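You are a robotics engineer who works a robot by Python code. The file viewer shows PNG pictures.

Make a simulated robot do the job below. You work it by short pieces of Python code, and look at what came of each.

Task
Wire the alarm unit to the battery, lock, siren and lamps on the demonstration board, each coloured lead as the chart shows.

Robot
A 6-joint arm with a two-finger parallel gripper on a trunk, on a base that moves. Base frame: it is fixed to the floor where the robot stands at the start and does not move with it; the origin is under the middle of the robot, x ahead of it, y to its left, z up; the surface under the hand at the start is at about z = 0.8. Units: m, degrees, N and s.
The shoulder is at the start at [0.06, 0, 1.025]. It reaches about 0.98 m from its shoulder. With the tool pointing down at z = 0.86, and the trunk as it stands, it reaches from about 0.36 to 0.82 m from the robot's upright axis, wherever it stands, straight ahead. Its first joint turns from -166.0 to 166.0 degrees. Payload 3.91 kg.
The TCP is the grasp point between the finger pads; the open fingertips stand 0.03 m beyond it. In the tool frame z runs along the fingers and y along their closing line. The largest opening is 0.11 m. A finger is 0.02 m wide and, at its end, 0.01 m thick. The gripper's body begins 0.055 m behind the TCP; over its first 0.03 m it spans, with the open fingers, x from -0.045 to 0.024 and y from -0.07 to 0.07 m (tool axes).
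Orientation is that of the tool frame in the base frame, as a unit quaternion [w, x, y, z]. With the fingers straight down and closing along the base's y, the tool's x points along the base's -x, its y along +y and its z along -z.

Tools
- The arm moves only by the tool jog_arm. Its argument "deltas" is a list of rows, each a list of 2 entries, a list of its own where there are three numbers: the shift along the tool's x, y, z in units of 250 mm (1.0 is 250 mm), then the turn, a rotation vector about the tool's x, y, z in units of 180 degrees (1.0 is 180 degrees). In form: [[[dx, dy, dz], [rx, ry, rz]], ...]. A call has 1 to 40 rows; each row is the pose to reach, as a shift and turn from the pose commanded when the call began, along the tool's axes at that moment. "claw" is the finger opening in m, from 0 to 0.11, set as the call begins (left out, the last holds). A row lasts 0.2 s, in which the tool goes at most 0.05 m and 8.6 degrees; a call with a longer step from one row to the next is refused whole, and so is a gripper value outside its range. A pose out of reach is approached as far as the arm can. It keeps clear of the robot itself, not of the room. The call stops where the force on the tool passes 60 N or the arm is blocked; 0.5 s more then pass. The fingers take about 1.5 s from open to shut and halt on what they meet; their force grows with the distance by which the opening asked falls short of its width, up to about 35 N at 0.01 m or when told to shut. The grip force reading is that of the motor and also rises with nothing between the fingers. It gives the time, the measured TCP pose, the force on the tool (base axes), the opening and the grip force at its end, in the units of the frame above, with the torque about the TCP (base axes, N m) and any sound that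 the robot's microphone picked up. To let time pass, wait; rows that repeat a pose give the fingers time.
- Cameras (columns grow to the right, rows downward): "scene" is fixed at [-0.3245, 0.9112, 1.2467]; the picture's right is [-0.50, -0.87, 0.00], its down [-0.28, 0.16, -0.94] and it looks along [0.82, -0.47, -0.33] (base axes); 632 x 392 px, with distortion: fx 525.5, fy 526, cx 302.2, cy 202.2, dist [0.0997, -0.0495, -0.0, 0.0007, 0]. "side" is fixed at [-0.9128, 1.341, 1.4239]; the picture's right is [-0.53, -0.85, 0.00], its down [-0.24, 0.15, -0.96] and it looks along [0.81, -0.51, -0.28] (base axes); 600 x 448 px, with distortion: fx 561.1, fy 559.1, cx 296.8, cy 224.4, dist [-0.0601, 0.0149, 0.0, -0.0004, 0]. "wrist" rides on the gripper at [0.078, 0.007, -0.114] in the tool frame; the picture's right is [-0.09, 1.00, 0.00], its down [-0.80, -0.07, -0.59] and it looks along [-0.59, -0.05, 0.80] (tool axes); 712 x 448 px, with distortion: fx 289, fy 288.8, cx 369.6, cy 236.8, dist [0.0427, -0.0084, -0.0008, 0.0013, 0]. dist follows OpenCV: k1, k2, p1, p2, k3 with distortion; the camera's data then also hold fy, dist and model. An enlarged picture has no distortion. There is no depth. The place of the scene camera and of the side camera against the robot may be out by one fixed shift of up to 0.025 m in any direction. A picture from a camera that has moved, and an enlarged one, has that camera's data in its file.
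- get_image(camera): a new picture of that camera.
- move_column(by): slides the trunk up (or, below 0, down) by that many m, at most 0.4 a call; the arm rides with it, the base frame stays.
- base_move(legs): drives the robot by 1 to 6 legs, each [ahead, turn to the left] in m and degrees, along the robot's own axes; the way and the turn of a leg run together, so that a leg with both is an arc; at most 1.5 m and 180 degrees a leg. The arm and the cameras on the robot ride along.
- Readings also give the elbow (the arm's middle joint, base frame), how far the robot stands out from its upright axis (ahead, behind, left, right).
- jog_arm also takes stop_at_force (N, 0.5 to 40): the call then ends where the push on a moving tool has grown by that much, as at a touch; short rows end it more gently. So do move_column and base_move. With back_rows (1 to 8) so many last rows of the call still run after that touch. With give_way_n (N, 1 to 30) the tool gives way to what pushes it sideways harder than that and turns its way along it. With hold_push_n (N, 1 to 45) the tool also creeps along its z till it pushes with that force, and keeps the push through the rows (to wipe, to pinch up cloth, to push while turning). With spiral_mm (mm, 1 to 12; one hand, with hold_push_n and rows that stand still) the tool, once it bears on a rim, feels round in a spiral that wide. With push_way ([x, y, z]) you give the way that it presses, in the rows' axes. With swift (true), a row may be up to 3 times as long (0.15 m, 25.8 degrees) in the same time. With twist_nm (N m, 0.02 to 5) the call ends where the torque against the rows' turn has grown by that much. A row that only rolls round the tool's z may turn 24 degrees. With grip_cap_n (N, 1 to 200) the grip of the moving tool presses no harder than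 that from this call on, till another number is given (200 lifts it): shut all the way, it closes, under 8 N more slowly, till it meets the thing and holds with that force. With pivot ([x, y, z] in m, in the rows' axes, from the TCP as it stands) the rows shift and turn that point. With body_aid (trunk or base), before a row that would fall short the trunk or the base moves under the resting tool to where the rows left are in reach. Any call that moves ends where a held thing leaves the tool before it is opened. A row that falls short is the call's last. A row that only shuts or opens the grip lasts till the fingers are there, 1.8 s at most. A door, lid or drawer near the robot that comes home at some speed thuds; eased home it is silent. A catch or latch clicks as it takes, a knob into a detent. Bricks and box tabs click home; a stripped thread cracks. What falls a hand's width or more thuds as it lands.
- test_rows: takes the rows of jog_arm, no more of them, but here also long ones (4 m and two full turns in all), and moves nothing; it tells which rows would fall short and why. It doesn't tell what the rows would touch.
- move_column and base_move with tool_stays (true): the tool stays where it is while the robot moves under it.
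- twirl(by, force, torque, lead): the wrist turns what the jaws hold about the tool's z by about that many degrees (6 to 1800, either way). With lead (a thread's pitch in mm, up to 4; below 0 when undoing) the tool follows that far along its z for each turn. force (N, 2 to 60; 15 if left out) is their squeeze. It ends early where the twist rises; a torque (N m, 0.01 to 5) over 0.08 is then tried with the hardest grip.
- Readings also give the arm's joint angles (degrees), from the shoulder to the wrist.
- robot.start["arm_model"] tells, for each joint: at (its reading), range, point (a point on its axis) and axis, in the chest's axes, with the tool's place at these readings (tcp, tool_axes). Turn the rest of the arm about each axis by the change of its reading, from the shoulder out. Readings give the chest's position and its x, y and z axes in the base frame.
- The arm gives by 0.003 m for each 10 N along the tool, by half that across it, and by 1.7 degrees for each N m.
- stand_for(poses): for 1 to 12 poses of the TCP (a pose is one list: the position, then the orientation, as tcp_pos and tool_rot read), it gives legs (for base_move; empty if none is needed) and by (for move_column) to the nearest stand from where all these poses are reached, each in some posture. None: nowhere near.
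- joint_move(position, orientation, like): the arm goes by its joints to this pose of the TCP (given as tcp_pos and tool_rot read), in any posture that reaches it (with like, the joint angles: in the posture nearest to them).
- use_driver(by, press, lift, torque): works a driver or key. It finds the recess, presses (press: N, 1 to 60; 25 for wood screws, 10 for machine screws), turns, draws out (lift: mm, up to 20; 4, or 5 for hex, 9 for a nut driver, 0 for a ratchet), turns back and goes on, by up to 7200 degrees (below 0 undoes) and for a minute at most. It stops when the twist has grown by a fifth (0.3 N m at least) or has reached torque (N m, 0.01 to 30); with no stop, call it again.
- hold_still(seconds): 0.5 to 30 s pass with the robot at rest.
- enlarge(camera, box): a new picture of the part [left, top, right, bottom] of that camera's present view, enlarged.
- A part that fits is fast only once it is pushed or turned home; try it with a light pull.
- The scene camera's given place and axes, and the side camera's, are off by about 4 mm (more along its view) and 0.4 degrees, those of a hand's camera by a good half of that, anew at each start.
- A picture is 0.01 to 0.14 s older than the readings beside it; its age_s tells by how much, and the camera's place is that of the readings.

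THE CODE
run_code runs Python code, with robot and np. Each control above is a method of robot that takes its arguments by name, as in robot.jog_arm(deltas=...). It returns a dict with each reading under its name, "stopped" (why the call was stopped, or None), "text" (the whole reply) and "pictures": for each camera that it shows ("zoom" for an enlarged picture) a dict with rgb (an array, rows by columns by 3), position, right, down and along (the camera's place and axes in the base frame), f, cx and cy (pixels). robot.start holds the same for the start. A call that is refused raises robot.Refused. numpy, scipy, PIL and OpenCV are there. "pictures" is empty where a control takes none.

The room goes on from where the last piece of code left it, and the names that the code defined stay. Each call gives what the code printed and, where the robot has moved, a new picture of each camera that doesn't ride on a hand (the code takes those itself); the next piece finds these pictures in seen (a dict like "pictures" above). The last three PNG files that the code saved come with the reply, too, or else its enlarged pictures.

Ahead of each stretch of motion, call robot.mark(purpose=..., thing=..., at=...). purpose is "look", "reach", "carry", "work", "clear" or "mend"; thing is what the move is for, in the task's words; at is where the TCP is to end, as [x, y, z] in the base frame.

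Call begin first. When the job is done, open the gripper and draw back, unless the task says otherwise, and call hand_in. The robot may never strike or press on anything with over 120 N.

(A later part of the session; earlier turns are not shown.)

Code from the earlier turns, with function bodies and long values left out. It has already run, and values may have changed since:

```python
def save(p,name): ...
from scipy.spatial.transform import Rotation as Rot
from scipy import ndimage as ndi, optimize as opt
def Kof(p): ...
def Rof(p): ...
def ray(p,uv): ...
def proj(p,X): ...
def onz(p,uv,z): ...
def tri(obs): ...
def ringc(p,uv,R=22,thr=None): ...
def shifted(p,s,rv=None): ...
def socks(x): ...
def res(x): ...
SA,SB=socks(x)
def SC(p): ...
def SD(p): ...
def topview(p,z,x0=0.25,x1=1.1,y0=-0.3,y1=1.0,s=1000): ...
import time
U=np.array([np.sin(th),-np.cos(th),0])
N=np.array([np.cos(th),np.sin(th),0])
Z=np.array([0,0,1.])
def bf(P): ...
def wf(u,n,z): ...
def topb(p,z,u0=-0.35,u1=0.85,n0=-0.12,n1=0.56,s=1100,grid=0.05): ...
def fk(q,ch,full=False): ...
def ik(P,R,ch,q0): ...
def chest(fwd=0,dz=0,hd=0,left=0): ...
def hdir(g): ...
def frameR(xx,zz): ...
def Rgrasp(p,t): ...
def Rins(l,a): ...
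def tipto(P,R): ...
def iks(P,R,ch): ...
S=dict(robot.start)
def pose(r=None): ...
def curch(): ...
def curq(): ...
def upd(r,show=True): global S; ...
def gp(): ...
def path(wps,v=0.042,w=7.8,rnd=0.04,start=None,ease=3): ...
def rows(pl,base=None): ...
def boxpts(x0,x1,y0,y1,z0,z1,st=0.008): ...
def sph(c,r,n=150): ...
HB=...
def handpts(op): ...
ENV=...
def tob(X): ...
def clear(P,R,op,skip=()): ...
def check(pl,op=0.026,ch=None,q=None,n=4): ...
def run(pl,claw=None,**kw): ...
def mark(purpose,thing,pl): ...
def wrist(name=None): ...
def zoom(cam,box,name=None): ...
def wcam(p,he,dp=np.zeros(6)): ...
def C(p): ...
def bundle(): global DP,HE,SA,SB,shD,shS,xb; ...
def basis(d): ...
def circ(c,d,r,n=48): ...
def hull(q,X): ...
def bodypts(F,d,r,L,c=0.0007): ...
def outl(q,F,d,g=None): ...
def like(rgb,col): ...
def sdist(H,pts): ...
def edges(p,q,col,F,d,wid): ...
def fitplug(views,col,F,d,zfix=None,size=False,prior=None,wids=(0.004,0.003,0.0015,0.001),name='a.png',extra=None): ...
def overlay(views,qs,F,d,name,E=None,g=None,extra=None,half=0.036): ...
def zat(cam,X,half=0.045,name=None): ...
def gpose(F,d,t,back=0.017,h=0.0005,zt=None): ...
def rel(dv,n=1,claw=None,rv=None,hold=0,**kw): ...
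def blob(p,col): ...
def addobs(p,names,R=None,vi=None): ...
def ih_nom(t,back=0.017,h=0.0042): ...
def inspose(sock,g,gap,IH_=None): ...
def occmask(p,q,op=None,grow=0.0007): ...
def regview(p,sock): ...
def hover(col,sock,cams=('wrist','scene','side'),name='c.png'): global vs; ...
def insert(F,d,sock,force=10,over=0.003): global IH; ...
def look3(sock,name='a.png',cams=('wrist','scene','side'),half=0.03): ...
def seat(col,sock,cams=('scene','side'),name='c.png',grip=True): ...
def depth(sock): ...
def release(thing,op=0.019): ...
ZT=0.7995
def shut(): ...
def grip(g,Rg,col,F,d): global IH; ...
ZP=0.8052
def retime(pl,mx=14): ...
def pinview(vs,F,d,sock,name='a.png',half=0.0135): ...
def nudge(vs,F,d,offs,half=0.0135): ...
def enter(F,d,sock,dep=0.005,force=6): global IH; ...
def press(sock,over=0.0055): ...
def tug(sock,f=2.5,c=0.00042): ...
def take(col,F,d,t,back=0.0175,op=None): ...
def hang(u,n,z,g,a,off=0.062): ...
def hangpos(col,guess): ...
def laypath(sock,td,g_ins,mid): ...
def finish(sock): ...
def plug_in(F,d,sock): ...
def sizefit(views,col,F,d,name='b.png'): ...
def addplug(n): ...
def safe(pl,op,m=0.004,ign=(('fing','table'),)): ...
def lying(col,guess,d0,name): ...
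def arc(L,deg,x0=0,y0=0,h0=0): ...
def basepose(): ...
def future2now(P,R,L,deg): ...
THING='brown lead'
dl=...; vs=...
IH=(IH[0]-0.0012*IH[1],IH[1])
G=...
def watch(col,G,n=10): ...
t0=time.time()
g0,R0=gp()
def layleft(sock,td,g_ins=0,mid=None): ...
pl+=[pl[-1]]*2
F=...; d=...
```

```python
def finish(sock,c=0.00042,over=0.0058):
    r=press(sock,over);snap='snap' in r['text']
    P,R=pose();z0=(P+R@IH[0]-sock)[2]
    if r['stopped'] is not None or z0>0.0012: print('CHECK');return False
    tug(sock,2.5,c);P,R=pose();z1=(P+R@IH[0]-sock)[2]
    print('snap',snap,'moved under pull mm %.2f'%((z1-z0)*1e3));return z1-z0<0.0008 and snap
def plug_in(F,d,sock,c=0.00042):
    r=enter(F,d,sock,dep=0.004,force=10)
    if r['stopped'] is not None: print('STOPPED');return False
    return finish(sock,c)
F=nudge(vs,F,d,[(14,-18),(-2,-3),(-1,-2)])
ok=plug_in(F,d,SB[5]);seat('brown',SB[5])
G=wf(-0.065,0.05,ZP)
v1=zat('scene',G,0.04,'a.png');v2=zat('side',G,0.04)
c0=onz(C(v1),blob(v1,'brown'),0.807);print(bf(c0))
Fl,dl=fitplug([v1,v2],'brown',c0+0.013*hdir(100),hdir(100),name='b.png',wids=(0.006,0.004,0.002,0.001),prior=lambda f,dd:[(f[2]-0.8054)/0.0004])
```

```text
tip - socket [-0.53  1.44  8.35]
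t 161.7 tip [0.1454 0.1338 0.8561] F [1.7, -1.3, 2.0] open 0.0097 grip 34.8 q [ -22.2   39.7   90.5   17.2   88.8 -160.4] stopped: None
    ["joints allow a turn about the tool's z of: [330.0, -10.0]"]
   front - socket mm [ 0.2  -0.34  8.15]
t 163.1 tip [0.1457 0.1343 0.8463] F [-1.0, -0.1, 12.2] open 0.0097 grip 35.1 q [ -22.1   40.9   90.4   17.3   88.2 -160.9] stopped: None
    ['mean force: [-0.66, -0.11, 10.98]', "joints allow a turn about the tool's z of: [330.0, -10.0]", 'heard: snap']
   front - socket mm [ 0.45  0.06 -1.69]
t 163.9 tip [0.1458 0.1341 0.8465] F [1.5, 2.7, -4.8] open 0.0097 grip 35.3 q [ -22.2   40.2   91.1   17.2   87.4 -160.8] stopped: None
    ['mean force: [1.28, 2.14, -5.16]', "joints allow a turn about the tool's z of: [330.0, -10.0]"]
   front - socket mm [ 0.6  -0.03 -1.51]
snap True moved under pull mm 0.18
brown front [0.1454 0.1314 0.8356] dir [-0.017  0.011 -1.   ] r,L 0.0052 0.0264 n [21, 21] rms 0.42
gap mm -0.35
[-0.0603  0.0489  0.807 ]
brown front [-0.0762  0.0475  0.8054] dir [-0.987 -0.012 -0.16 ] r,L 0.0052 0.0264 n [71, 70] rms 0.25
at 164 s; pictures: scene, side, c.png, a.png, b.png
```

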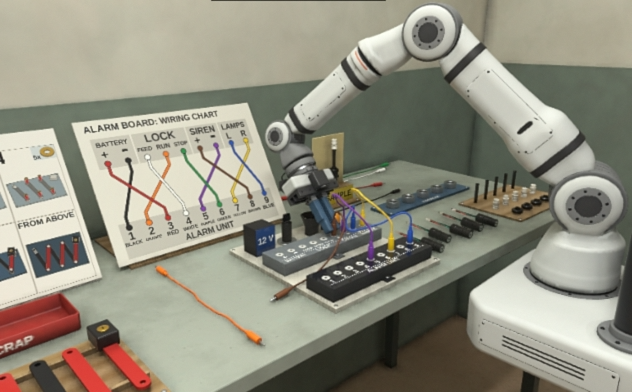

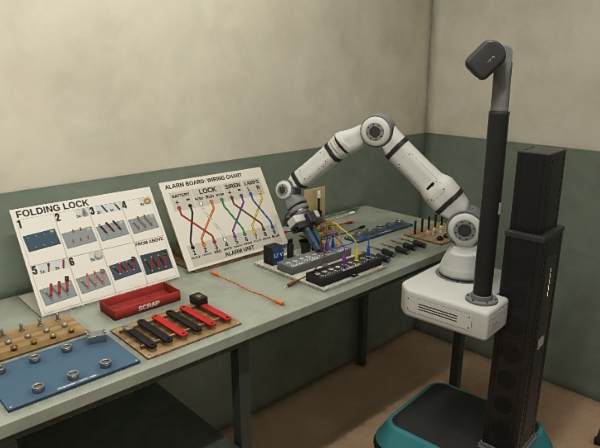

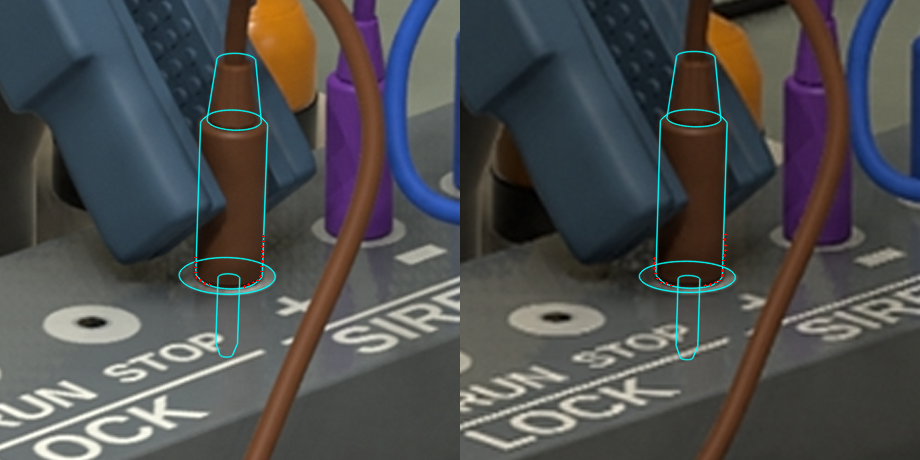

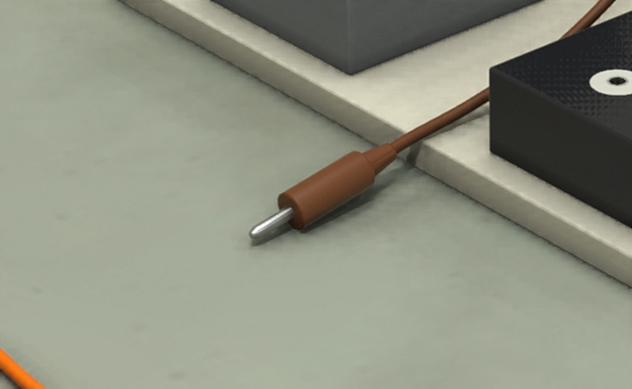

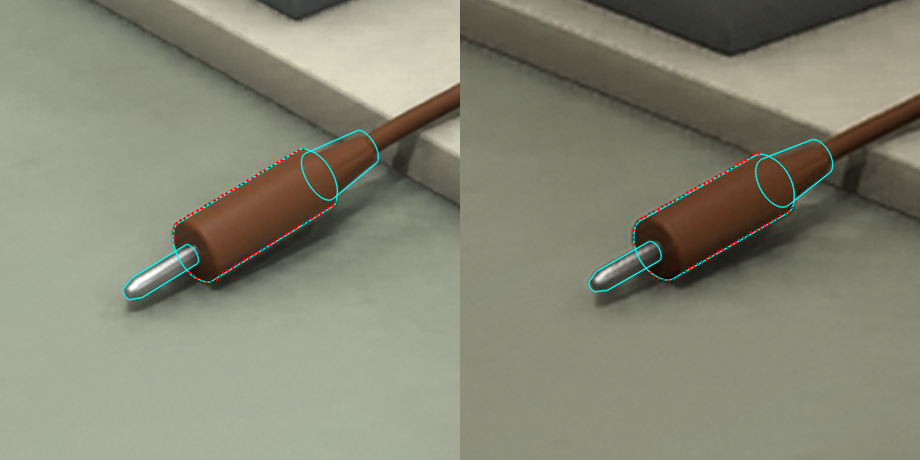

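```python
addplug('B6')
def chz(dz): c=curch();return (np.array([c[0][0],c[0][1],1.025+dz]),c[1])
def gpose(F,d,t,back=0.0185,h=0.001,zt=None):
    p=np.array(d,float);p/=np.linalg.norm(p);R=Rgrasp(p,t);up=Z-p*(Z@p);up/=np.linalg.norm(up)
    c=F-p*back;dep=min((c[2]-((zt or ZT)+h))/up[2],0.0065);c=c-up*dep
    return c+0.01*R[:,0]-0.003*R[:,2],R
for dz in (-0.07,-0.15,-0.2,-0.24,-0.28):
    ch=chz(dz);o=[]
    for P,R in (inspose(SA[7],180,0),inspose(SA[5],180,0),gpose(Fl,dl,48)): o.append(iks(tipto(P,R),R,ch))
    print(dz,o)
```

```text
-0.07 [(array([-64.,  -0., 157., -85.,  39., 144.]), -10), (array([-69.,   6., 148., -79.,  41., 142.]), -1), (array([-44.,  27., 123.,  91.,  25.,  53.]), 24)]
-0.15 [(array([-64., -15., 151., -63.,  45., 115.]), -4), (array([-69.,  -6., 143., -62.,  47., 118.]), 4), (array([-44.,  18., 120.,  68.,  27.,  79.]), 27)]
-0.2 [(array([-64., -21., 146., -54.,  51., 102.]), 1), (array([-69., -12., 139., -55.,  53., 107.]), 8), (array([-44.,  14., 117.,  56.,  31.,  93.]), 30)]
-0.24 [(array([-64., -24., 141., -50.,  56.,  94.]), 6), (array([-69., -15., 135., -50.,  57., 100.]), 12), (array([-44.,  10., 114.,  48.,  35., 101.]), 33)]
-0.28 [(array([-64., -26., 136., -46.,  61.,  88.]), 11), (array([-69., -17., 130., -47.,  62.,  94.]), 17), (array([-44.,   8., 111.,  43.,  39., 109.]), 36)]
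at 164 s; pictures: none, as the robot has not moved
```

```python
release('brown lead',0.017)
g0,R0=gp();g,Rg=gpose(Fl,dl,48)
pl=retime(path([(g0-0.035*R0[:,2]+0.008*Z,R0),(wf(0.11,0.19,0.99),Rins(hdir(-10),15)),(wf(0.04,0.14,1.04),Rins(hdir(-95),0)),(wf(-0.02,0.08,1.04),Rins(hdir(178),0)),(g+0.225*Z,Rg)],rnd=0.05,w=8.2))
if safe(pl,0.017,m=0.001):
    mark('reach','brown lead',g+0.035*Z);r=run(pl,claw=0.018)
    if r['stopped'] is None:
        r=upd(robot.move_column(by=-0.19))
        vs=[zat('wrist',Fl,0.04),zat('scene',Fl,0.04),zat('side',Fl,0.04)]
        for v in vs: v['occ']=occmask(v,C(v))
        Fl,dl=fitplug(vs,'brown',Fl,dl,name='c.png')
```

```text
t 165.1 tip [0.1458 0.1341 0.8463] F [0.1, 0.2, 0.2] open 0.0167 grip 0.1 q [ -22.1   40.2   91.2   17.3   87.2 -160.9] stopped: None
    ['mean force: [0.85, 0.58, -0.76]', "joints allow a turn about the tool's z of: [330.0, -10.0]"]
39 rows; ik err 0.0000 qmin [ -49.    7.   84.   -0.   41. -161.] qmax [-22.  40. 109.  41.  92. 111.] maxstep [ 2.  4.  3.  4.  5. 10.] margin 11
   clear [(('fing', 'B6'), 0.0026), (('fing', 'B7'), 0.0046), (('fing', 'blkB'), 0.0129), (('fing', 'horn'), 0.0203), (('body', 'key'), 0.023), (('fing', 'key'), 0.0274)]
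t 173.4 tip [-0.0641  0.049   1.0382] F [-0.5, -0.1, -0.7] open 0.0181 grip 0.0 q [-43.9   7.4 108.5  40.6  41.7 111.9] stopped: None
    ["joints allow a turn about the tool's z of: [60.0, -280.0]"]
   off aim mm [1.4 1.6 2.7] deg 0.87
t 176.2 tip [-0.0649  0.0485  0.8494] F [0.1, -0.6, 0.7] open 0.0181 grip 0.0 q [-43.9   7.4 108.4  40.5  41.8 111.8] stopped: None
brown front [-0.0766  0.0472  0.8057] dir [-0.989 -0.029 -0.143] r,L 0.0052 0.0264 n [71, 70, 69] rms 0.37
at 176 s; pictures: scene, side, c.png
```

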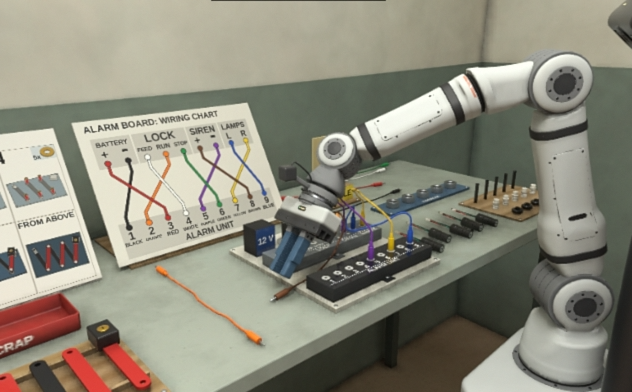

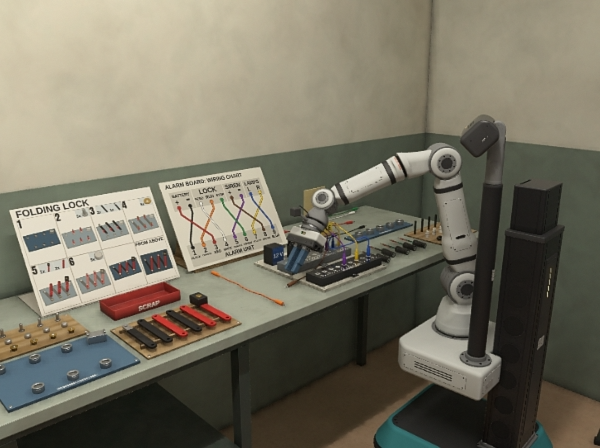

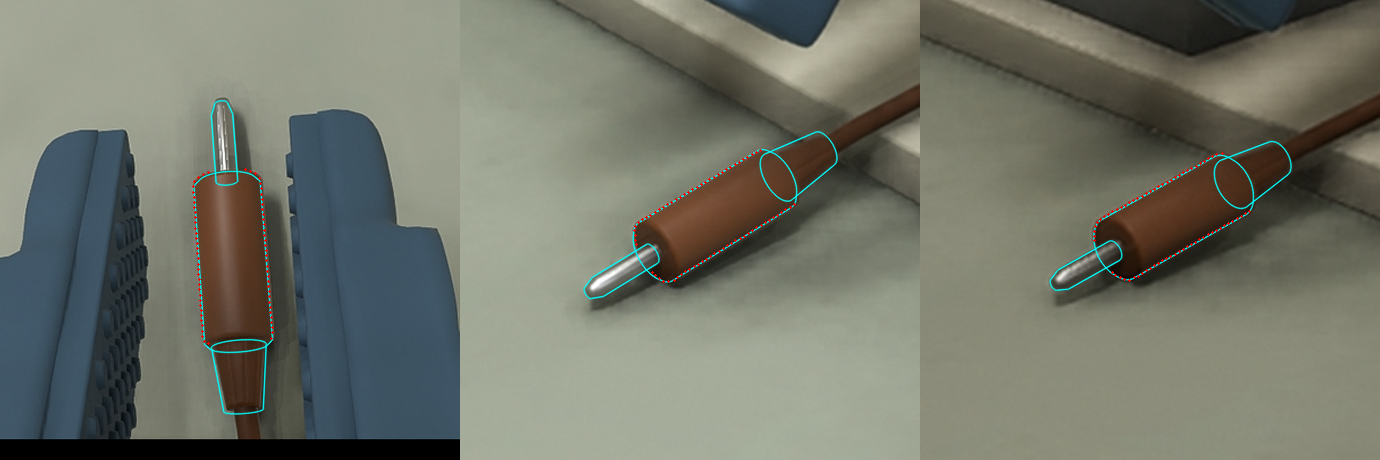

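```python
def grip(g,Rg,col,F,d):
    global IH
    e=g-gp()[0];print('   correct mm',(e*1000).round(1))
    if np.linalg.norm(e)>0.0009: rel(e,claw=0.0,hold=3)
    else: shut()
    P,R=pose();Ft=R.T@(F-P);Ft[1]=0;dt=R.T@np.array(d);dt[1]=0;dt/=np.linalg.norm(dt);IH=(Ft-0.0008*dt,dt)
    print('   corner z %.4f'%(P+0.03*R[:,2]-0.01*R[:,0])[2],'in hand',IH)
def take(col,F,d,t,back=0.0185,m=0.002):
    g,Rg=gpose(F,d,t,back=back,h=0.001)
    g0,R0=gp();hh=(g0-g)[2]
    pl=path([(g+0.55*hh*Z,Rg),(g+0.0004*Z,Rg)],v=0.012,rnd=0.01,ease=2);pl+=[pl[-1]]
    if not safe(pl,S['opening'],m=m): return False
    mark('reach',THING,pl)
    r=run(pl)
    if abs(S['contact_force'][2])>3 or r['stopped']: print('CONTACT');return False
    grip(g,Rg,col,F,d)
    P,R=pose();vs=[zat('wrist',F,0.04),zat('scene',F,0.04)]
    overlay(vs,[C(v) for v in vs],P+R@IH[0],R@IH[1],'c.png');return True
ok=take('brown',Fl,dl,47)
g0,R0=gp();gh,Rh=inspose(SA[7],180,0.008)
pl=retime(path([(g0+0.04*Z+0.008*U,R0),(wf(-0.01,0.085,0.95),Rgrasp(hdir(100),22)),(wf(0.08,0.115,1.025),Rins(hdir(135),0)),(wf(0.18,0.06,1.025),Rins(hdir(170),20)),(gh+0.07*Z-0.035*N,Rh),(gh+0.015*Z-0.004*N,Rh),(gh,Rh)],v=0.028,rnd=0.035));pl+=[pl[-1]]*2
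safe(pl,0.01);print(len(pl),robot.test_rows(deltas=rows(pl[:40]))['text'])
print([round(float(np.linalg.norm(P+0.027*R[:,2]-SB[5]-0.036*Z)),3) for P,R in pl])
```

```text
6 rows; ik err 0.0000 qmin [-44.   7. 108.  40.  38. 104.] qmax [-44.   9. 112.  46.  42. 112.] maxstep [0. 1. 1. 1. 1. 2.] margin 35
   clear [(('fing', 'table'), 0.0023), (('fing', 'blkA'), 0.007), (('body', 'blkA'), 0.0107), (('body', 'blkB'), 0.0107), (('fing', 'board'), 0.0144), (('fing', 'blkB'), 0.0171)]
t 177.5 tip [-0.0631  0.0482  0.8093] F [1.0, 0.7, 0.0] open 0.0181 grip 0.1 q [-44.    9.3 112.5  45.3  37.2 104.7] stopped: None
    ["joints allow a turn about the tool's z of: [60.0, -270.0]"]
   off aim mm [ 0.5 -0.1 -1.6] deg 0.42
   correct mm [-0.6  0.1  1.2]
t 178.4 tip [-0.0612  0.048   0.812 ] F [-0.1, 0.3, 0.6] open 0.0099 grip 35.2 q [-43.8   9.3 112.2  45.3  37.7 104.3] stopped: None
    ['mean force: [-0.25, -0.15, -0.31]', "joints allow a turn about the tool's z of: [60.0, -270.0]"]
   corner z 0.8034 in hand (array([0.0075, 0.    , 0.041 ]), array([0.6835, 0.    , 0.73  ]))
28 rows; ik err 0.0000 qmin [-70. -29.  67. -47.  38.  59.] qmax [-38.  13. 137.  45. 100. 120.] maxstep [7. 5. 8. 6. 8. 7.] margin 10
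   clear [(('fing', 'A9'), 0.0087), (('fing', 'A7'), 0.0088), (('fing', 'blkA'), 0.01), (('fing', 'table'), 0.0123), (('fing', 'board'), 0.0178), (('body', 'blkB'), 0.0208)]
28 every row is in reach
[0.227, 0.22, 0.209, 0.197, 0.187, 0.182, 0.176, 0.169, 0.164, 0.162, 0.163, 0.165, 0.162, 0.16, 0.16, 0.164, 0.169, 0.169, 0.169, 0.172, 0.178, 0.186, 0.175, 0.158, 0.149, 0.146, 0.146, 0.146]
at 178 s; pictures: scene, side, c.png
```

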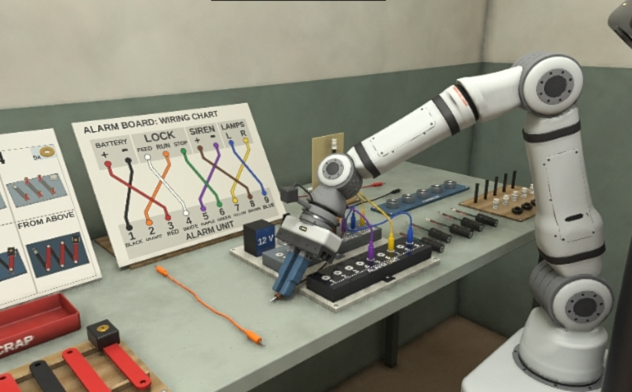

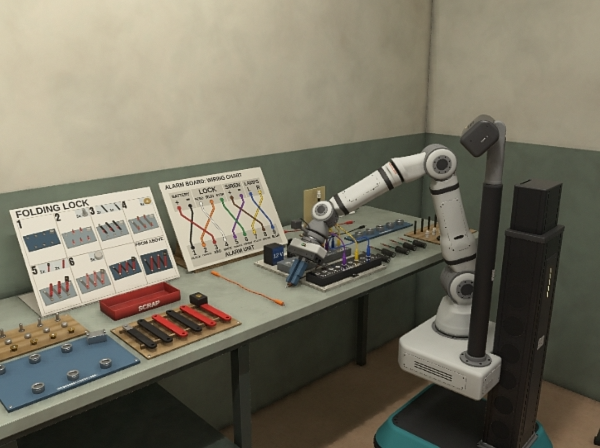

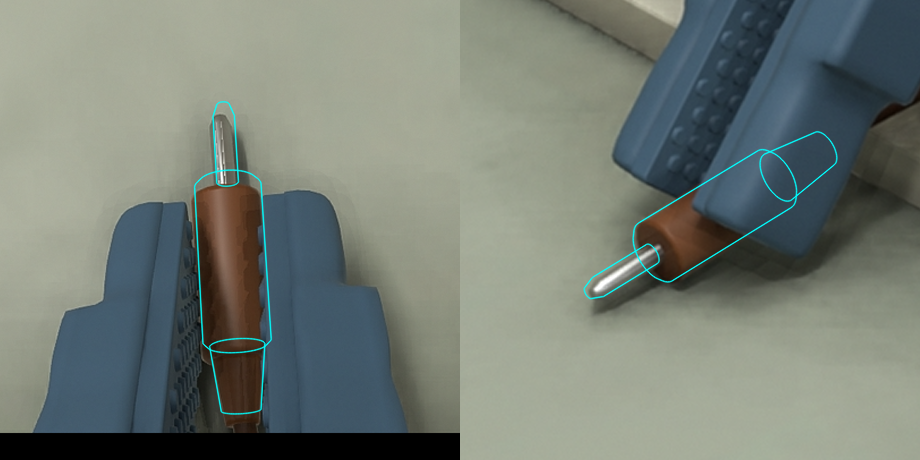

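```python
IH=(IH[0]-0.0021*IH[1],IH[1]);gh,Rh=inspose(SA[7],180,0.008)
pl=retime(path([(g0+0.04*Z+0.008*U,R0),(wf(-0.01,0.085,0.95),Rgrasp(hdir(100),22)),(wf(0.08,0.115,1.025),Rins(hdir(135),0)),(wf(0.18,0.06,1.025),Rins(hdir(170),20)),(gh+0.07*Z-0.035*N,Rh),(gh+0.015*Z-0.004*N,Rh),(gh,Rh)],v=0.028,rnd=0.035));pl+=[pl[-1]]*2
if safe(pl,0.01):
    mark('carry','brown lead',pl);r=run(pl)
    _=zoom('scene',[280,160,460,290],'b.png')
    F,d=hover('brown',SA[7]);pinview(vs,F,d,SA[7])
```

```text
28 rows; ik err 0.0000 qmin [-70. -29.  67. -47.  38.  59.] qmax [-38.  13. 138.  45. 100. 120.] maxstep [7. 5. 8. 6. 8. 7.] margin 9
   clear [(('fing', 'A9'), 0.0087), (('fing', 'A7'), 0.0088), (('fing', 'blkA'), 0.0101), (('fing', 'table'), 0.0123), (('fing', 'board'), 0.0178), (('body', 'blkB'), 0.0208)]
t 184.1 tip [ 0.203  -0.0051  0.8684] F [-0.4, 0.3, 0.0] open 0.0099 grip 34.8 q [-65.2 -25.5 137.7 -47.9  60.1  91.5] stopped: None
    ['mean force: [-0.39, 0.1, -0.46]', "joints allow a turn about the tool's z of: [80.0, -260.0]"]
   off aim mm [-2.7  0.  -1.9] deg 0.39
wrist ring shift mm [-0.5 -1.8] area 0.99; scene ring shift mm [-0.2 -0. ] area 0.98; side ring shift mm [-0.1  0.1] area 0.97; 
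brown front [ 0.2014 -0.0014  0.8566] dir [ 0.002 -0.007 -1.   ] r,L 0.0052 0.0264 n [8, 2, 3] rms 0.68
tip - socket (u,n,z) mm [-2.06 -3.02  7.61] tilt 0.4 in hand [0.0055 0.0016 0.0381] [ 0.6918 -0.0038  0.7221]
px per mm 17.0
at 184 s; pictures: scene, side, b.png, c.png, a.png
```

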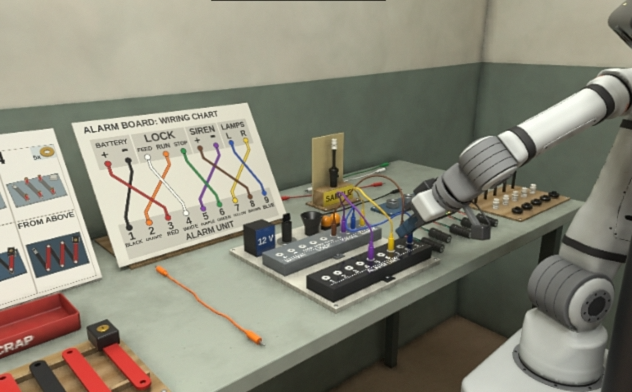

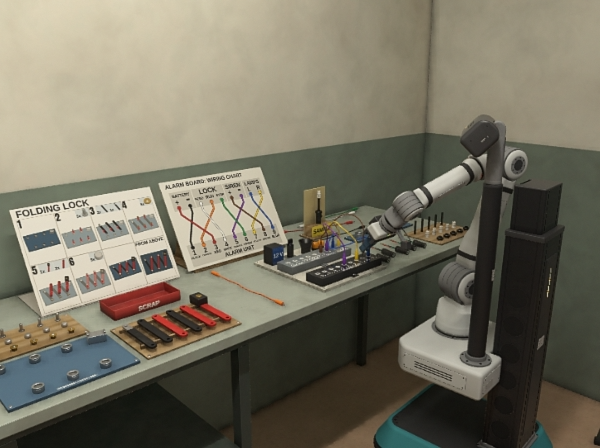

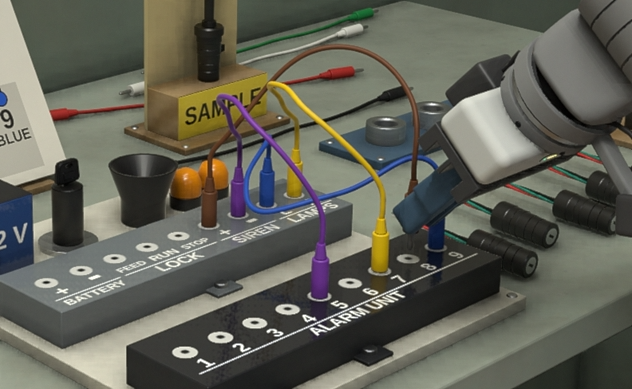

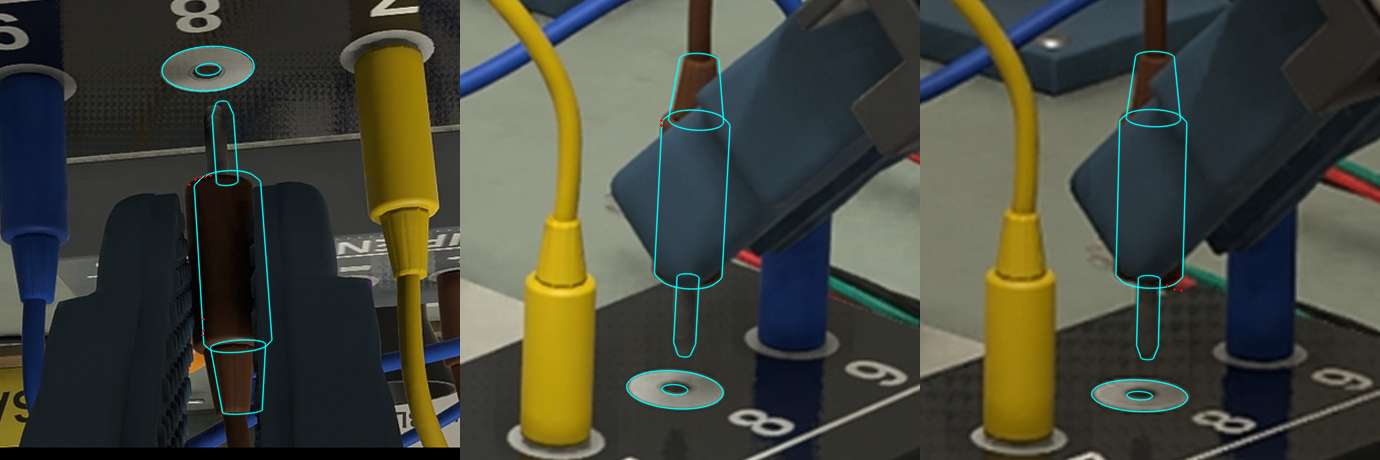

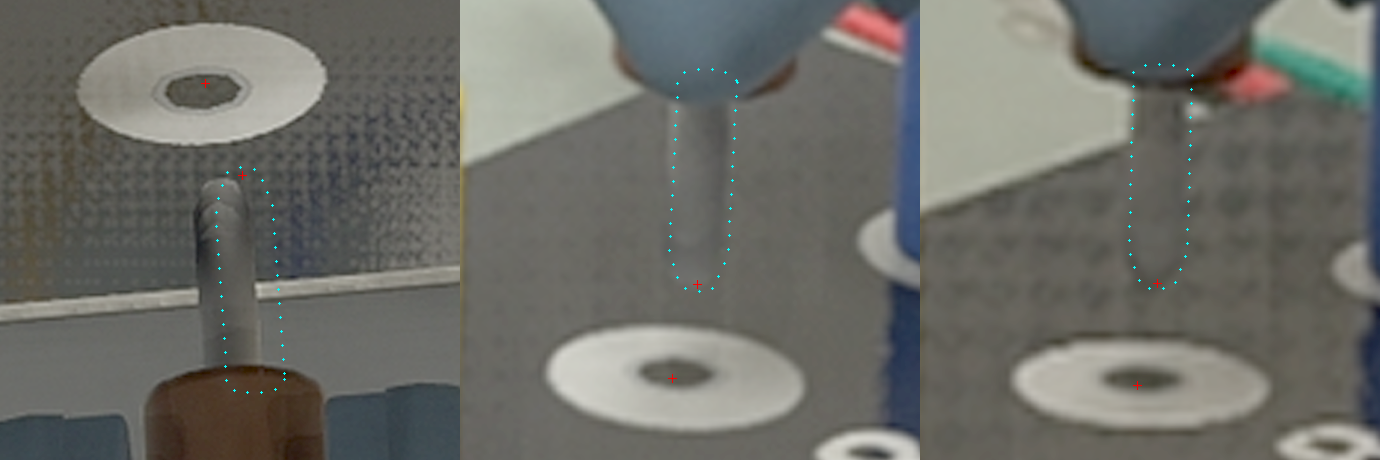

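```python
F=nudge(vs,F,d,[(-22,10),(-10,-3),(-8,None)])
ok=plug_in(F,d,SA[7],c=0.00036);look3(SA[7],'c.png')
v1=zat('scene',wf(0.70,0.47,0.806),0.075,'a.png');v2=zat('side',wf(0.70,0.47,0.806),0.075,'b.png')
```

```text
tip - socket [-0.74 -1.28  7.09]
t 185.3 tip [ 0.2036 -0.0021  0.8592] F [0.6, 0.0, 1.7] open 0.0099 grip 34.9 q [-65.  -25.  139.1 -49.   58.7  93.1] stopped: None
    ["joints allow a turn about the tool's z of: [80.0, -260.0]"]
   front - socket mm [-0.14  1.8  10.88]
t 186.7 tip [ 0.2026 -0.0024  0.848 ] F [2.8, -1.7, 16.3] open 0.0099 grip 34.8 q [-65.4 -24.4 140.8 -50.8  57.4  96. ] stopped: None
    ['mean force: [2.08, -0.98, 15.89]', "joints allow a turn about the tool's z of: [70.0, -260.0]", 'heard: snap']
   front - socket mm [-1.14  1.7  -0.24]
t 187.6 tip [ 0.2029 -0.003   0.8477] F [1.0, -2.3, 0.8] open 0.0099 grip 35.1 q [-64.8 -24.3 140.3 -49.6  57.5  94.5] stopped: None
    ['mean force: [-0.36, -1.85, 0.57]', "joints allow a turn about the tool's z of: [70.0, -260.0]"]
   front - socket mm [-0.8   0.86 -0.62]
snap True moved under pull mm -0.38
at 188 s; pictures: scene, side, c.png, a.png, b.png
```

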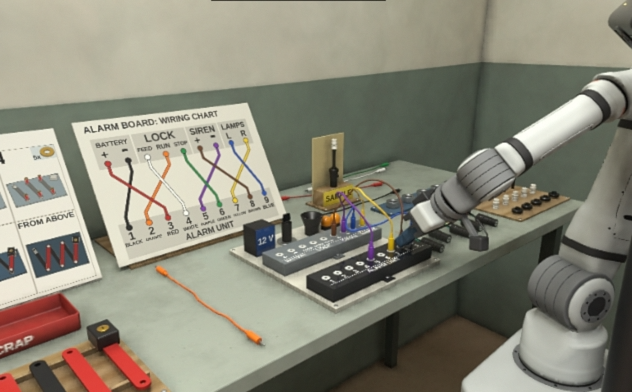

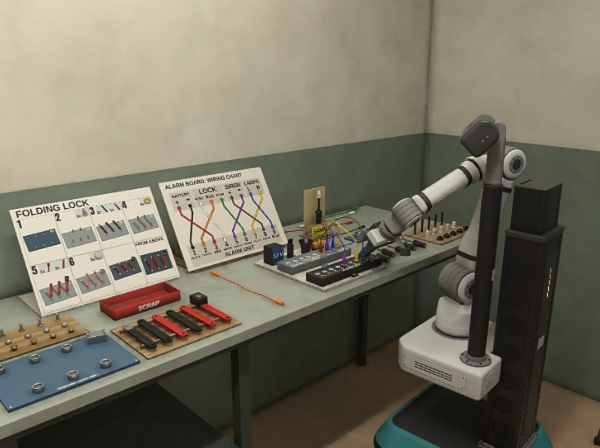

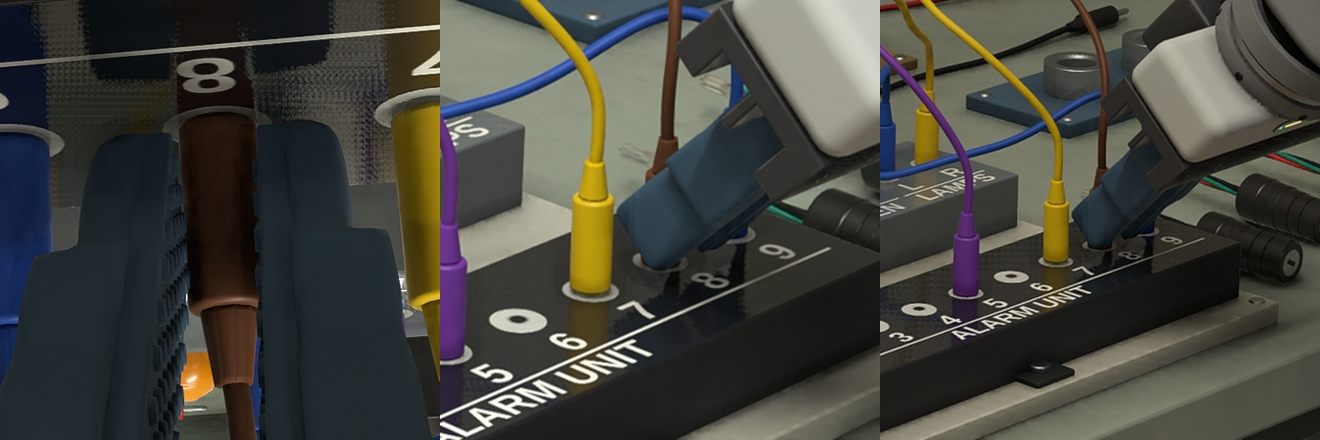

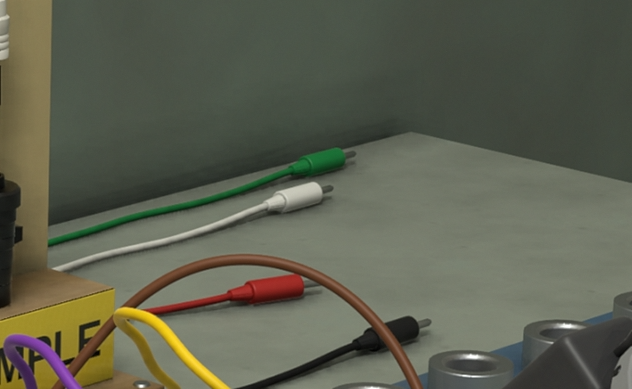

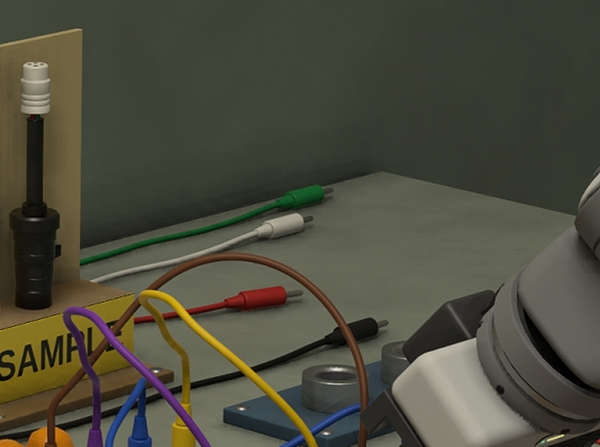

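```python
rel(0.0014*Z,hold=2);depth(SA[7]);addplug('A8')
Fg,dg=lying('green',onz(C(v1),(324,162),ZP),U,'a.png')
Fwh,dwh=lying('white',onz(C(v1),(300,196),ZP),U,'b.png')
print('red',bf(onz(C(v1),(274,289),ZP)),'black',bf(onz(C(v1),(392,332),ZP)))
print('back edge',[bf(onz(C(v1),uv,0.8)) for uv in((410,132),(250,173),(60,223))])
print('green cord',[bf(onz(C(v1),uv,0.8018))[:2] for uv in((288,172),(250,186),(200,202),(150,213),(100,226),(52,242))])
print('white cord',[bf(onz(C(v1),uv,0.8018))[:2] for uv in((262,207),(220,224),(170,241),(110,251),(58,268))])
# wall paint line in both fixed cameras
def paintline(p,cols):
    g=ndi.gaussian_filter(p['rgb'].astype(float).mean(2),1);out=[]
    for c in cols:
        d=-np.gradient(g[:,c]);i=int(np.argmax(d[3:-3]))+3;w=np.maximum(d[i-3:i+4],0);out.append((c,i+(w*np.arange(-3,4)).sum()/w.sum()))
    return out
pa=zoom('scene',[270,40,470,130],'c.png');pb=zoom('side',[250,110,410,180])
def planes(p,pts):
    o=[]
    for uv in pts:
        a,v=ray(C(p),uv);b=tob(a[None])[0];o.append((b[1],b[2],v[2]/(v@N)))
    return np.array(o)
LA=planes(pa,paintline(pa,[60,160,260,360]));LB=planes(pb,paintline(pb,[60,160,260,360]));print(LA,LB)
def meet(LA,LB):
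    a=np.median(LA,0);b=np.median(LB,0);n=(b[1]-a[1]+a[2]*a[0]-b[2]*b[0])/(a[2]-b[2]);return n,a[1]+a[2]*(n-a[0])
print(meet(LA,LB))
```

```text
t 188.3 tip [ 0.203  -0.0029  0.8478] F [-1.9, -2.4, -6.2] open 0.0099 grip 34.9 q [-64.5 -24.3 140.1 -49.   57.4  93.9] stopped: None
    ['mean force: [-0.52, -0.8, -4.12]', "joints allow a turn about the tool's z of: [70.0, -260.0]"]
   front - socket mm [-0.74  0.92 -0.54]
green front [0.7656 0.5132 0.8052] dir [1.    0.018 0.001] r,L 0.0052 0.0264 n [68, 68] rms 0.38
white front [0.7049 0.4758 0.8052] dir [ 1.     0.002 -0.   ] r,L 0.0052 0.0264 n [34, 0] rms 0.49
red [0.565  0.3789 0.8052] black [0.5548 0.3018 0.8052]
back edge [array([0.85 , 0.534, 0.8  ]), array([0.723 , 0.5348, 0.8   ]), array([0.5838, 0.534 , 0.8   ])]
green cord [array([0.7338, 0.5186]), array([0.699 , 0.5134]), array([0.658 , 0.5098]), array([0.6249, 0.5125]), array([0.5899, 0.5128]), array([0.5529, 0.5087])]
white cord [array([0.6739, 0.4829]), array([0.6357, 0.4761]), array([0.5959, 0.472 ]), array([0.5624, 0.4794]), array([0.5242, 0.476 ])]
[[-0.6028  1.2604 -0.1391]
 [-0.6028  1.2604 -0.1393]
 [-0.6028  1.2604 -0.1388]
 [-0.6028  1.2604 -0.1389]] [[-1.0932  1.437  -0.2052]
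 [-1.0932  1.437  -0.2053]
 [-1.0932  1.437  -0.3386]
 [-1.0932  1.437  -0.205 ]]
(np.float64(0.5451453399372465), np.float64(1.1008251883789284))
at 188 s; pictures: scene, side, a.png, b.png, c.png
```

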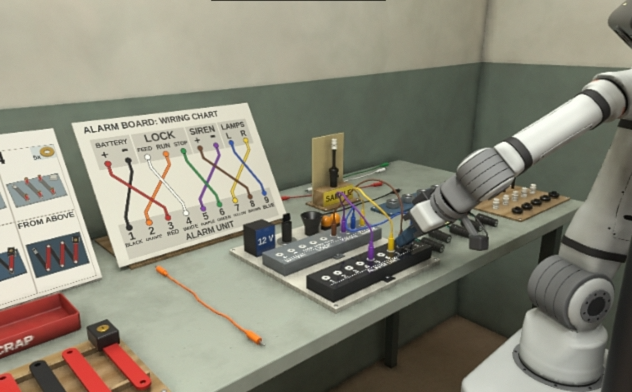

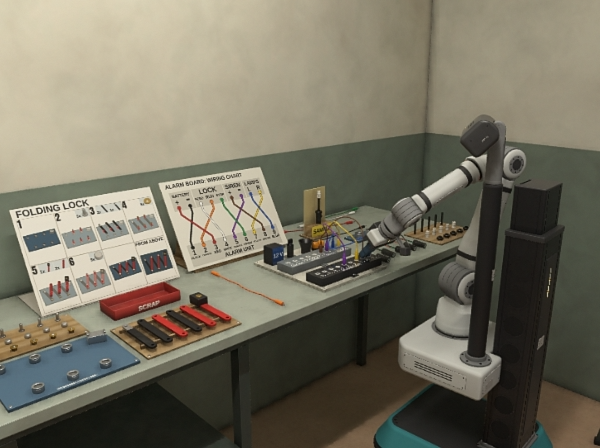

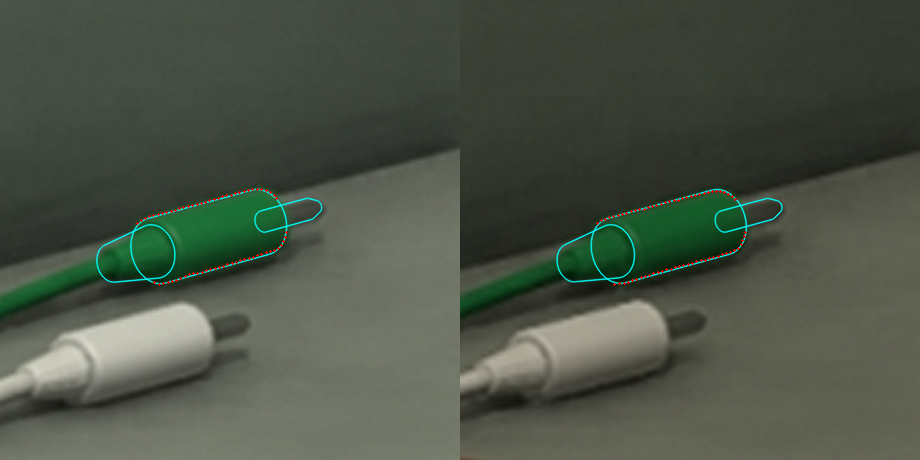

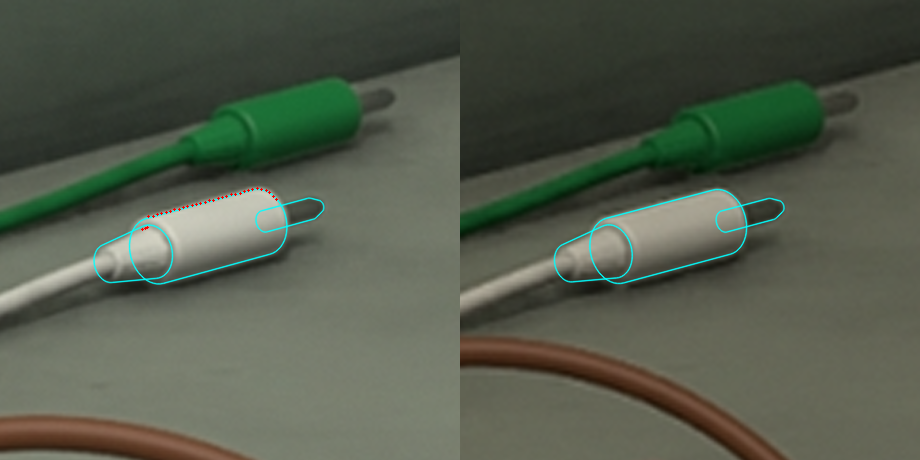

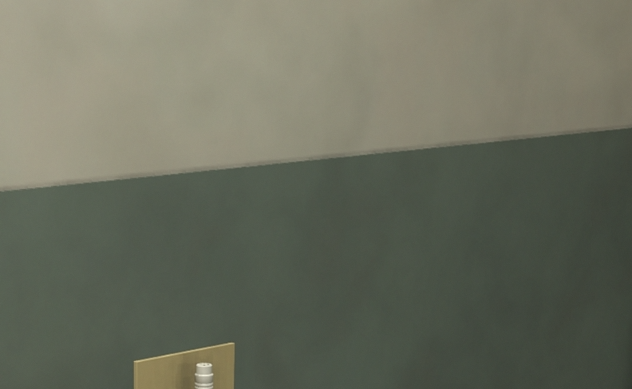

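```python
ENV['wall']=(-2,1.4,.548,.8,0,2);ENV['table']=(-1.5,.85,-.088,.534,.76,.80)
HB['body']=np.vstack([boxpts(-.026,.026,-.06,.06,-.105,-.055),boxpts(-.045,0,-.025,.025,-.11,-.055)])
def skew(F,d,psi,t,cross=0.018,back=0.016):
    d2=Rot.from_euler('z',psi,degrees=True).as_matrix()@d;c=F-cross*d
    F2=c+cross*d2;return F2,d2
for psi,t in((25,55),(30,55),(30,50),(35,50)):
    F2,d2=skew(Fg,dg,psi,t);g,Rg=gpose(F2,d2,t,back=0.0165)
    print(psi,t,iks(tipto(g,Rg),Rg,chz(-0.07)),[(round(float(d),4),a,b) for d,a,b in sorted(clear(tipto(g,Rg),Rg,0.029))[:5]])
```

```text
25 55 (array([ 19.,  61.,  63., -74.,  40., -77.]), 57) [(0.0005, 'fing', 'table'), (0.0021, 'body', 'wall'), (0.0074, 'fing', 'wall'), (0.0205, 'body', 'table'), (0.0403, 'flange', 'wall')]
30 55 (array([ 19.,  59.,  67., -78.,  35., -76.]), 59) [(0.0005, 'fing', 'table'), (0.0075, 'fing', 'wall'), (0.0083, 'body', 'wall'), (0.0205, 'body', 'table'), (0.0487, 'flange', 'table')]
30 50 (array([ 20.,  59.,  63., -66.,  35., -88.]), 59) [(0.0005, 'fing', 'table'), (0.0047, 'body', 'wall'), (0.0068, 'fing', 'wall'), (0.0282, 'body', 'table'), (0.0427, 'cam', 'wall')]
35 50 (array([ 21.,  58.,  67., -68.,  30., -89.]), 60) [(0.0005, 'fing', 'table'), (0.0069, 'fing', 'wall'), (0.0105, 'body', 'wall'), (0.0282, 'body', 'table'), (0.0465, 'cam', 'wall')]
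at 188 s; pictures: none, as the robot has not moved
```

```python
release('brown lead',0.017);THING='green lead'
g0,R0=gp()
pl=path([(g0-0.05*R0[:,2],R0)],v=0.025,ease=2)
if safe(pl,0.017,m=0.001):
    mark('clear','brown lead',pl);r=run(pl)
    F2,d2=skew(Fg,dg,33,55);g,Rg=gpose(F2,d2,55,back=0.0165)
    pre=g+0.04*Z-0.025*N
    robot.mark(purpose='reach',thing='green lead',at=[float(a) for a in tipto(pre,Rg)])
    r=upd(robot.move_column(by=0.19))
    pl=retime(path([(wf(0.42,0.10,1.07),Rins(hdir(-120),0)),(wf(0.66,0.38,0.97),Rgrasp(d2,40)),(pre,Rg)],rnd=0.08));pl+=[pl[-1]]*2
    if safe(pl,0.029):
        r=run(pl,claw=0.029)
        wv=wrist('a.png');wv['cam']='wrist'
        vs=[zat('wrist',Fg,0.07,'b.png')]
        Fg2,dg2=fitplug(vs,'green',Fg,dg,zfix=ZP,name='c.png')
```

```text
t 189.5 tip [ 0.203  -0.003   0.8476] F [0.1, -0.2, 1.0] open 0.0165 grip 0.0 q [-64.5 -24.2 140.1 -49.   57.4  93.9] stopped: None
    ['mean force: [-0.24, -0.21, 0.03]', "joints allow a turn about the tool's z of: [70.0, -260.0]"]
4 rows; ik err 0.0000 qmin [-73. -28. 136. -49.  57.  93.] qmax [-64. -24. 140. -46.  68.  94.] maxstep [3. 1. 1. 1. 4. 0.] margin 7
   clear [(('fing', 'A8'), 0.0026), (('fing', 'A7'), 0.0047), (('fing', 'A9'), 0.0057), (('fing', 'blkA'), 0.0087), (('fing', 'board'), 0.0357), (('fing', 'table'), 0.0447)]
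t 190.6 tip [ 0.204  -0.0368  0.8872] F [0.3, -0.1, 0.2] open 0.0165 grip 0.1 q [-73.3 -28.3 136.5 -46.1  68.   93.8] stopped: None
    ["joints allow a turn about the tool's z of: [70.0, -260.0]"]
   off aim mm [ 0.4 -1.6  2.8] deg 0.76
t 193.1 tip [ 0.204  -0.0369  1.0763] F [0.3, -0.8, 1.1] open 0.0165 grip 0.0 q [-73.3 -28.2 136.6 -46.1  67.9  93.9] stopped: None
33 rows; ik err 0.0000 qmin [ -73.  -35.   76.  -82.   31. -104.] qmax [ 21.  51. 137.   4.  74.  94.] maxstep [ 7.  6.  4.  9.  5. 13.] margin 10
   clear [(('fing', 'wall'), 0.0326), (('body', 'wall'), 0.0371), (('fing', 'table'), 0.0405), (('body', 'table'), 0.0605), (('cam', 'wall'), 0.0783), (('flange', 'wall'), 0.0793)]
t 194.7 tip [0.2681 0.0045 1.0752] F [-1.1, 0.3, 0.5] open 0.0285 grip 0.1 q [-39.1 -34.8 135.5 -20.7  54.2  32.9] stopped: None
    ["out of reach, approached as far as the arm can: row 6 (row 6: the arm would meet the robot's body; short by 0.004 m and 1.0 degrees)", "joints allow a turn about the tool's z of: [140.0, -200.0]"]
   off aim mm [-567.8  359.7  232.4] deg 125.55
green front [0.7664 0.5131 0.8052] dir [1.   0.01 0.  ] r,L 0.0052 0.0264 n [74] rms 0.23
at 195 s; pictures: scene, side, a.png, b.png, c.png
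```

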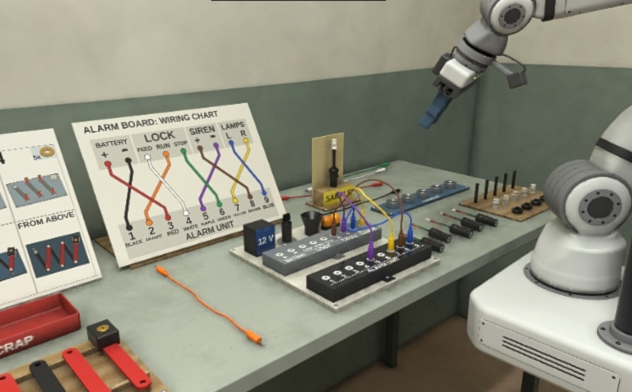

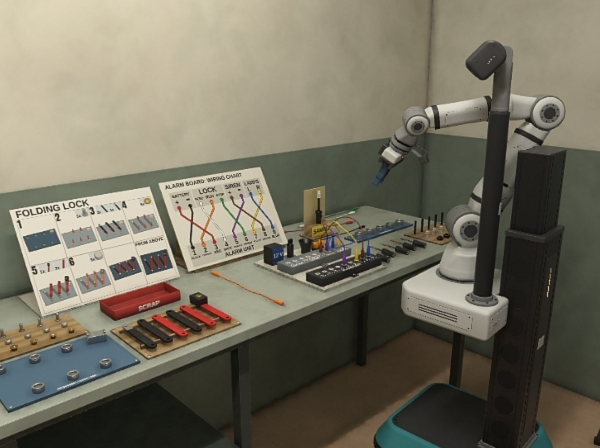

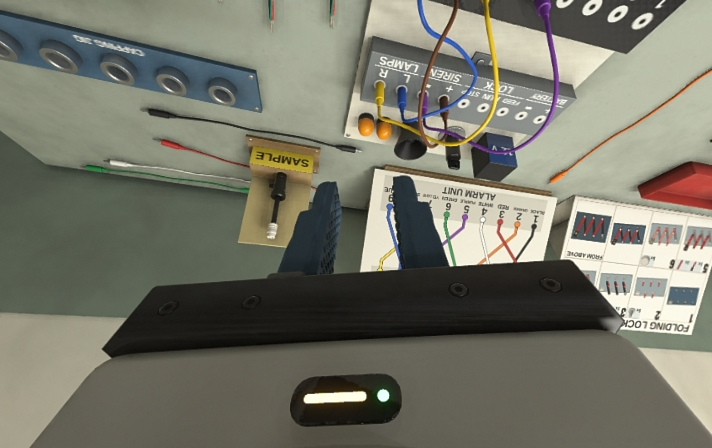

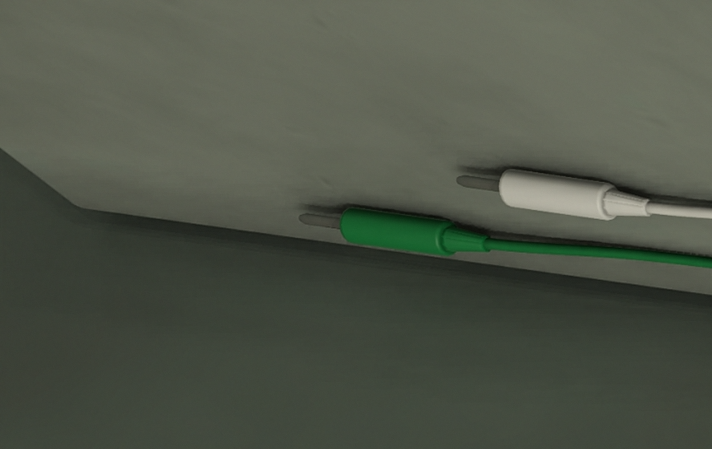

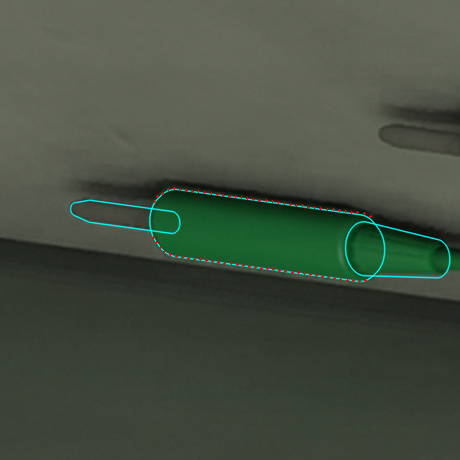

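```python
pw=zoom('wrist',[0,285,110,345]);LW=planes(pw,paintline(pw,[100,200,300,400]));print(LW,meet(LA,LW),meet(LB,LW))
def safe(pl,op,m=0.004,ign=(('fing','table'),)):
    q=check(pl,op,n=6);c=min(min(c for c,a,b in clear(P,R,op) if (a,b) not in ign) for P,R in pl)
    sub=pl if len(pl)<=40 else [pl[i] for i in np.linspace(0,len(pl)-1,40).round().astype(int)]
    t=robot.test_rows(deltas=rows(sub))['text']
    if c<m: print('NOT SAFE',c)
    if t!='every row is in reach': print(t)
    return c>=m and t=='every row is in reach'
Fg,dg=Fg2,dg2
F2,d2=skew(Fg,dg,33,55);g,Rg=gpose(F2,d2,55,back=0.0165);pre=g+0.04*Z-0.025*N
pl=retime(path([(wf(0.40,0.15,1.06),Rins(hdir(-130),5)),(wf(0.66,0.38,0.97),Rgrasp(d2,40)),(pre,Rg)],rnd=0.08));pl+=[pl[-1]]*2
if safe(pl,0.029):
    mark('reach','green lead',pl);r=run(pl)
    wv=wrist('a.png');wv['cam']='wrist'
    vs=[zat('wrist',Fg,0.07,'b.png')]
    Fg2,dg2=fitplug(vs,'green',Fg,dg,zfix=ZP,name='c.png')
```

```text
[[-0.1308  1.1545 -0.0874]
 [-0.1308  1.1545 -0.0598]
 [-0.1308  1.1545 -0.0192]
 [-0.1308  1.1545 -0.0281]] (np.float64(0.2933506427387591), np.float64(1.1358249870295702)) (np.float64(0.3967242720514979), np.float64(1.1312834730565913))
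28 rows; ik err 0.0000 qmin [ -39.  -35.   75.  -81.   32. -104.] qmax [ 21.  51. 136.   6.  70.  33.] maxstep [ 6.  7.  6.  8.  5. 11.] margin 12
   clear [(('fing', 'wall'), 0.0325), (('body', 'wall'), 0.0364), (('fing', 'table'), 0.0405), (('body', 'table'), 0.0605), (('cam', 'wall'), 0.0777), (('flange', 'wall'), 0.0784)]
would fall short: row 1, 2, 3, 4, 5, 6, 7, 8, 9, 10, 11, 12, 13, 14, 15, 16, 17, 18, 19, 20, 21, 22, 23, 24, 25, 26, 27, 28 (row 1: the arm would meet the robot's body; short by 0.012 m and 3.0 degrees; another posture of the arm reaches the last pose; with body_aid the robot looks for a place from which the rows are in reach)
at 195 s; pictures: scene, side, 348_zoom.png
```

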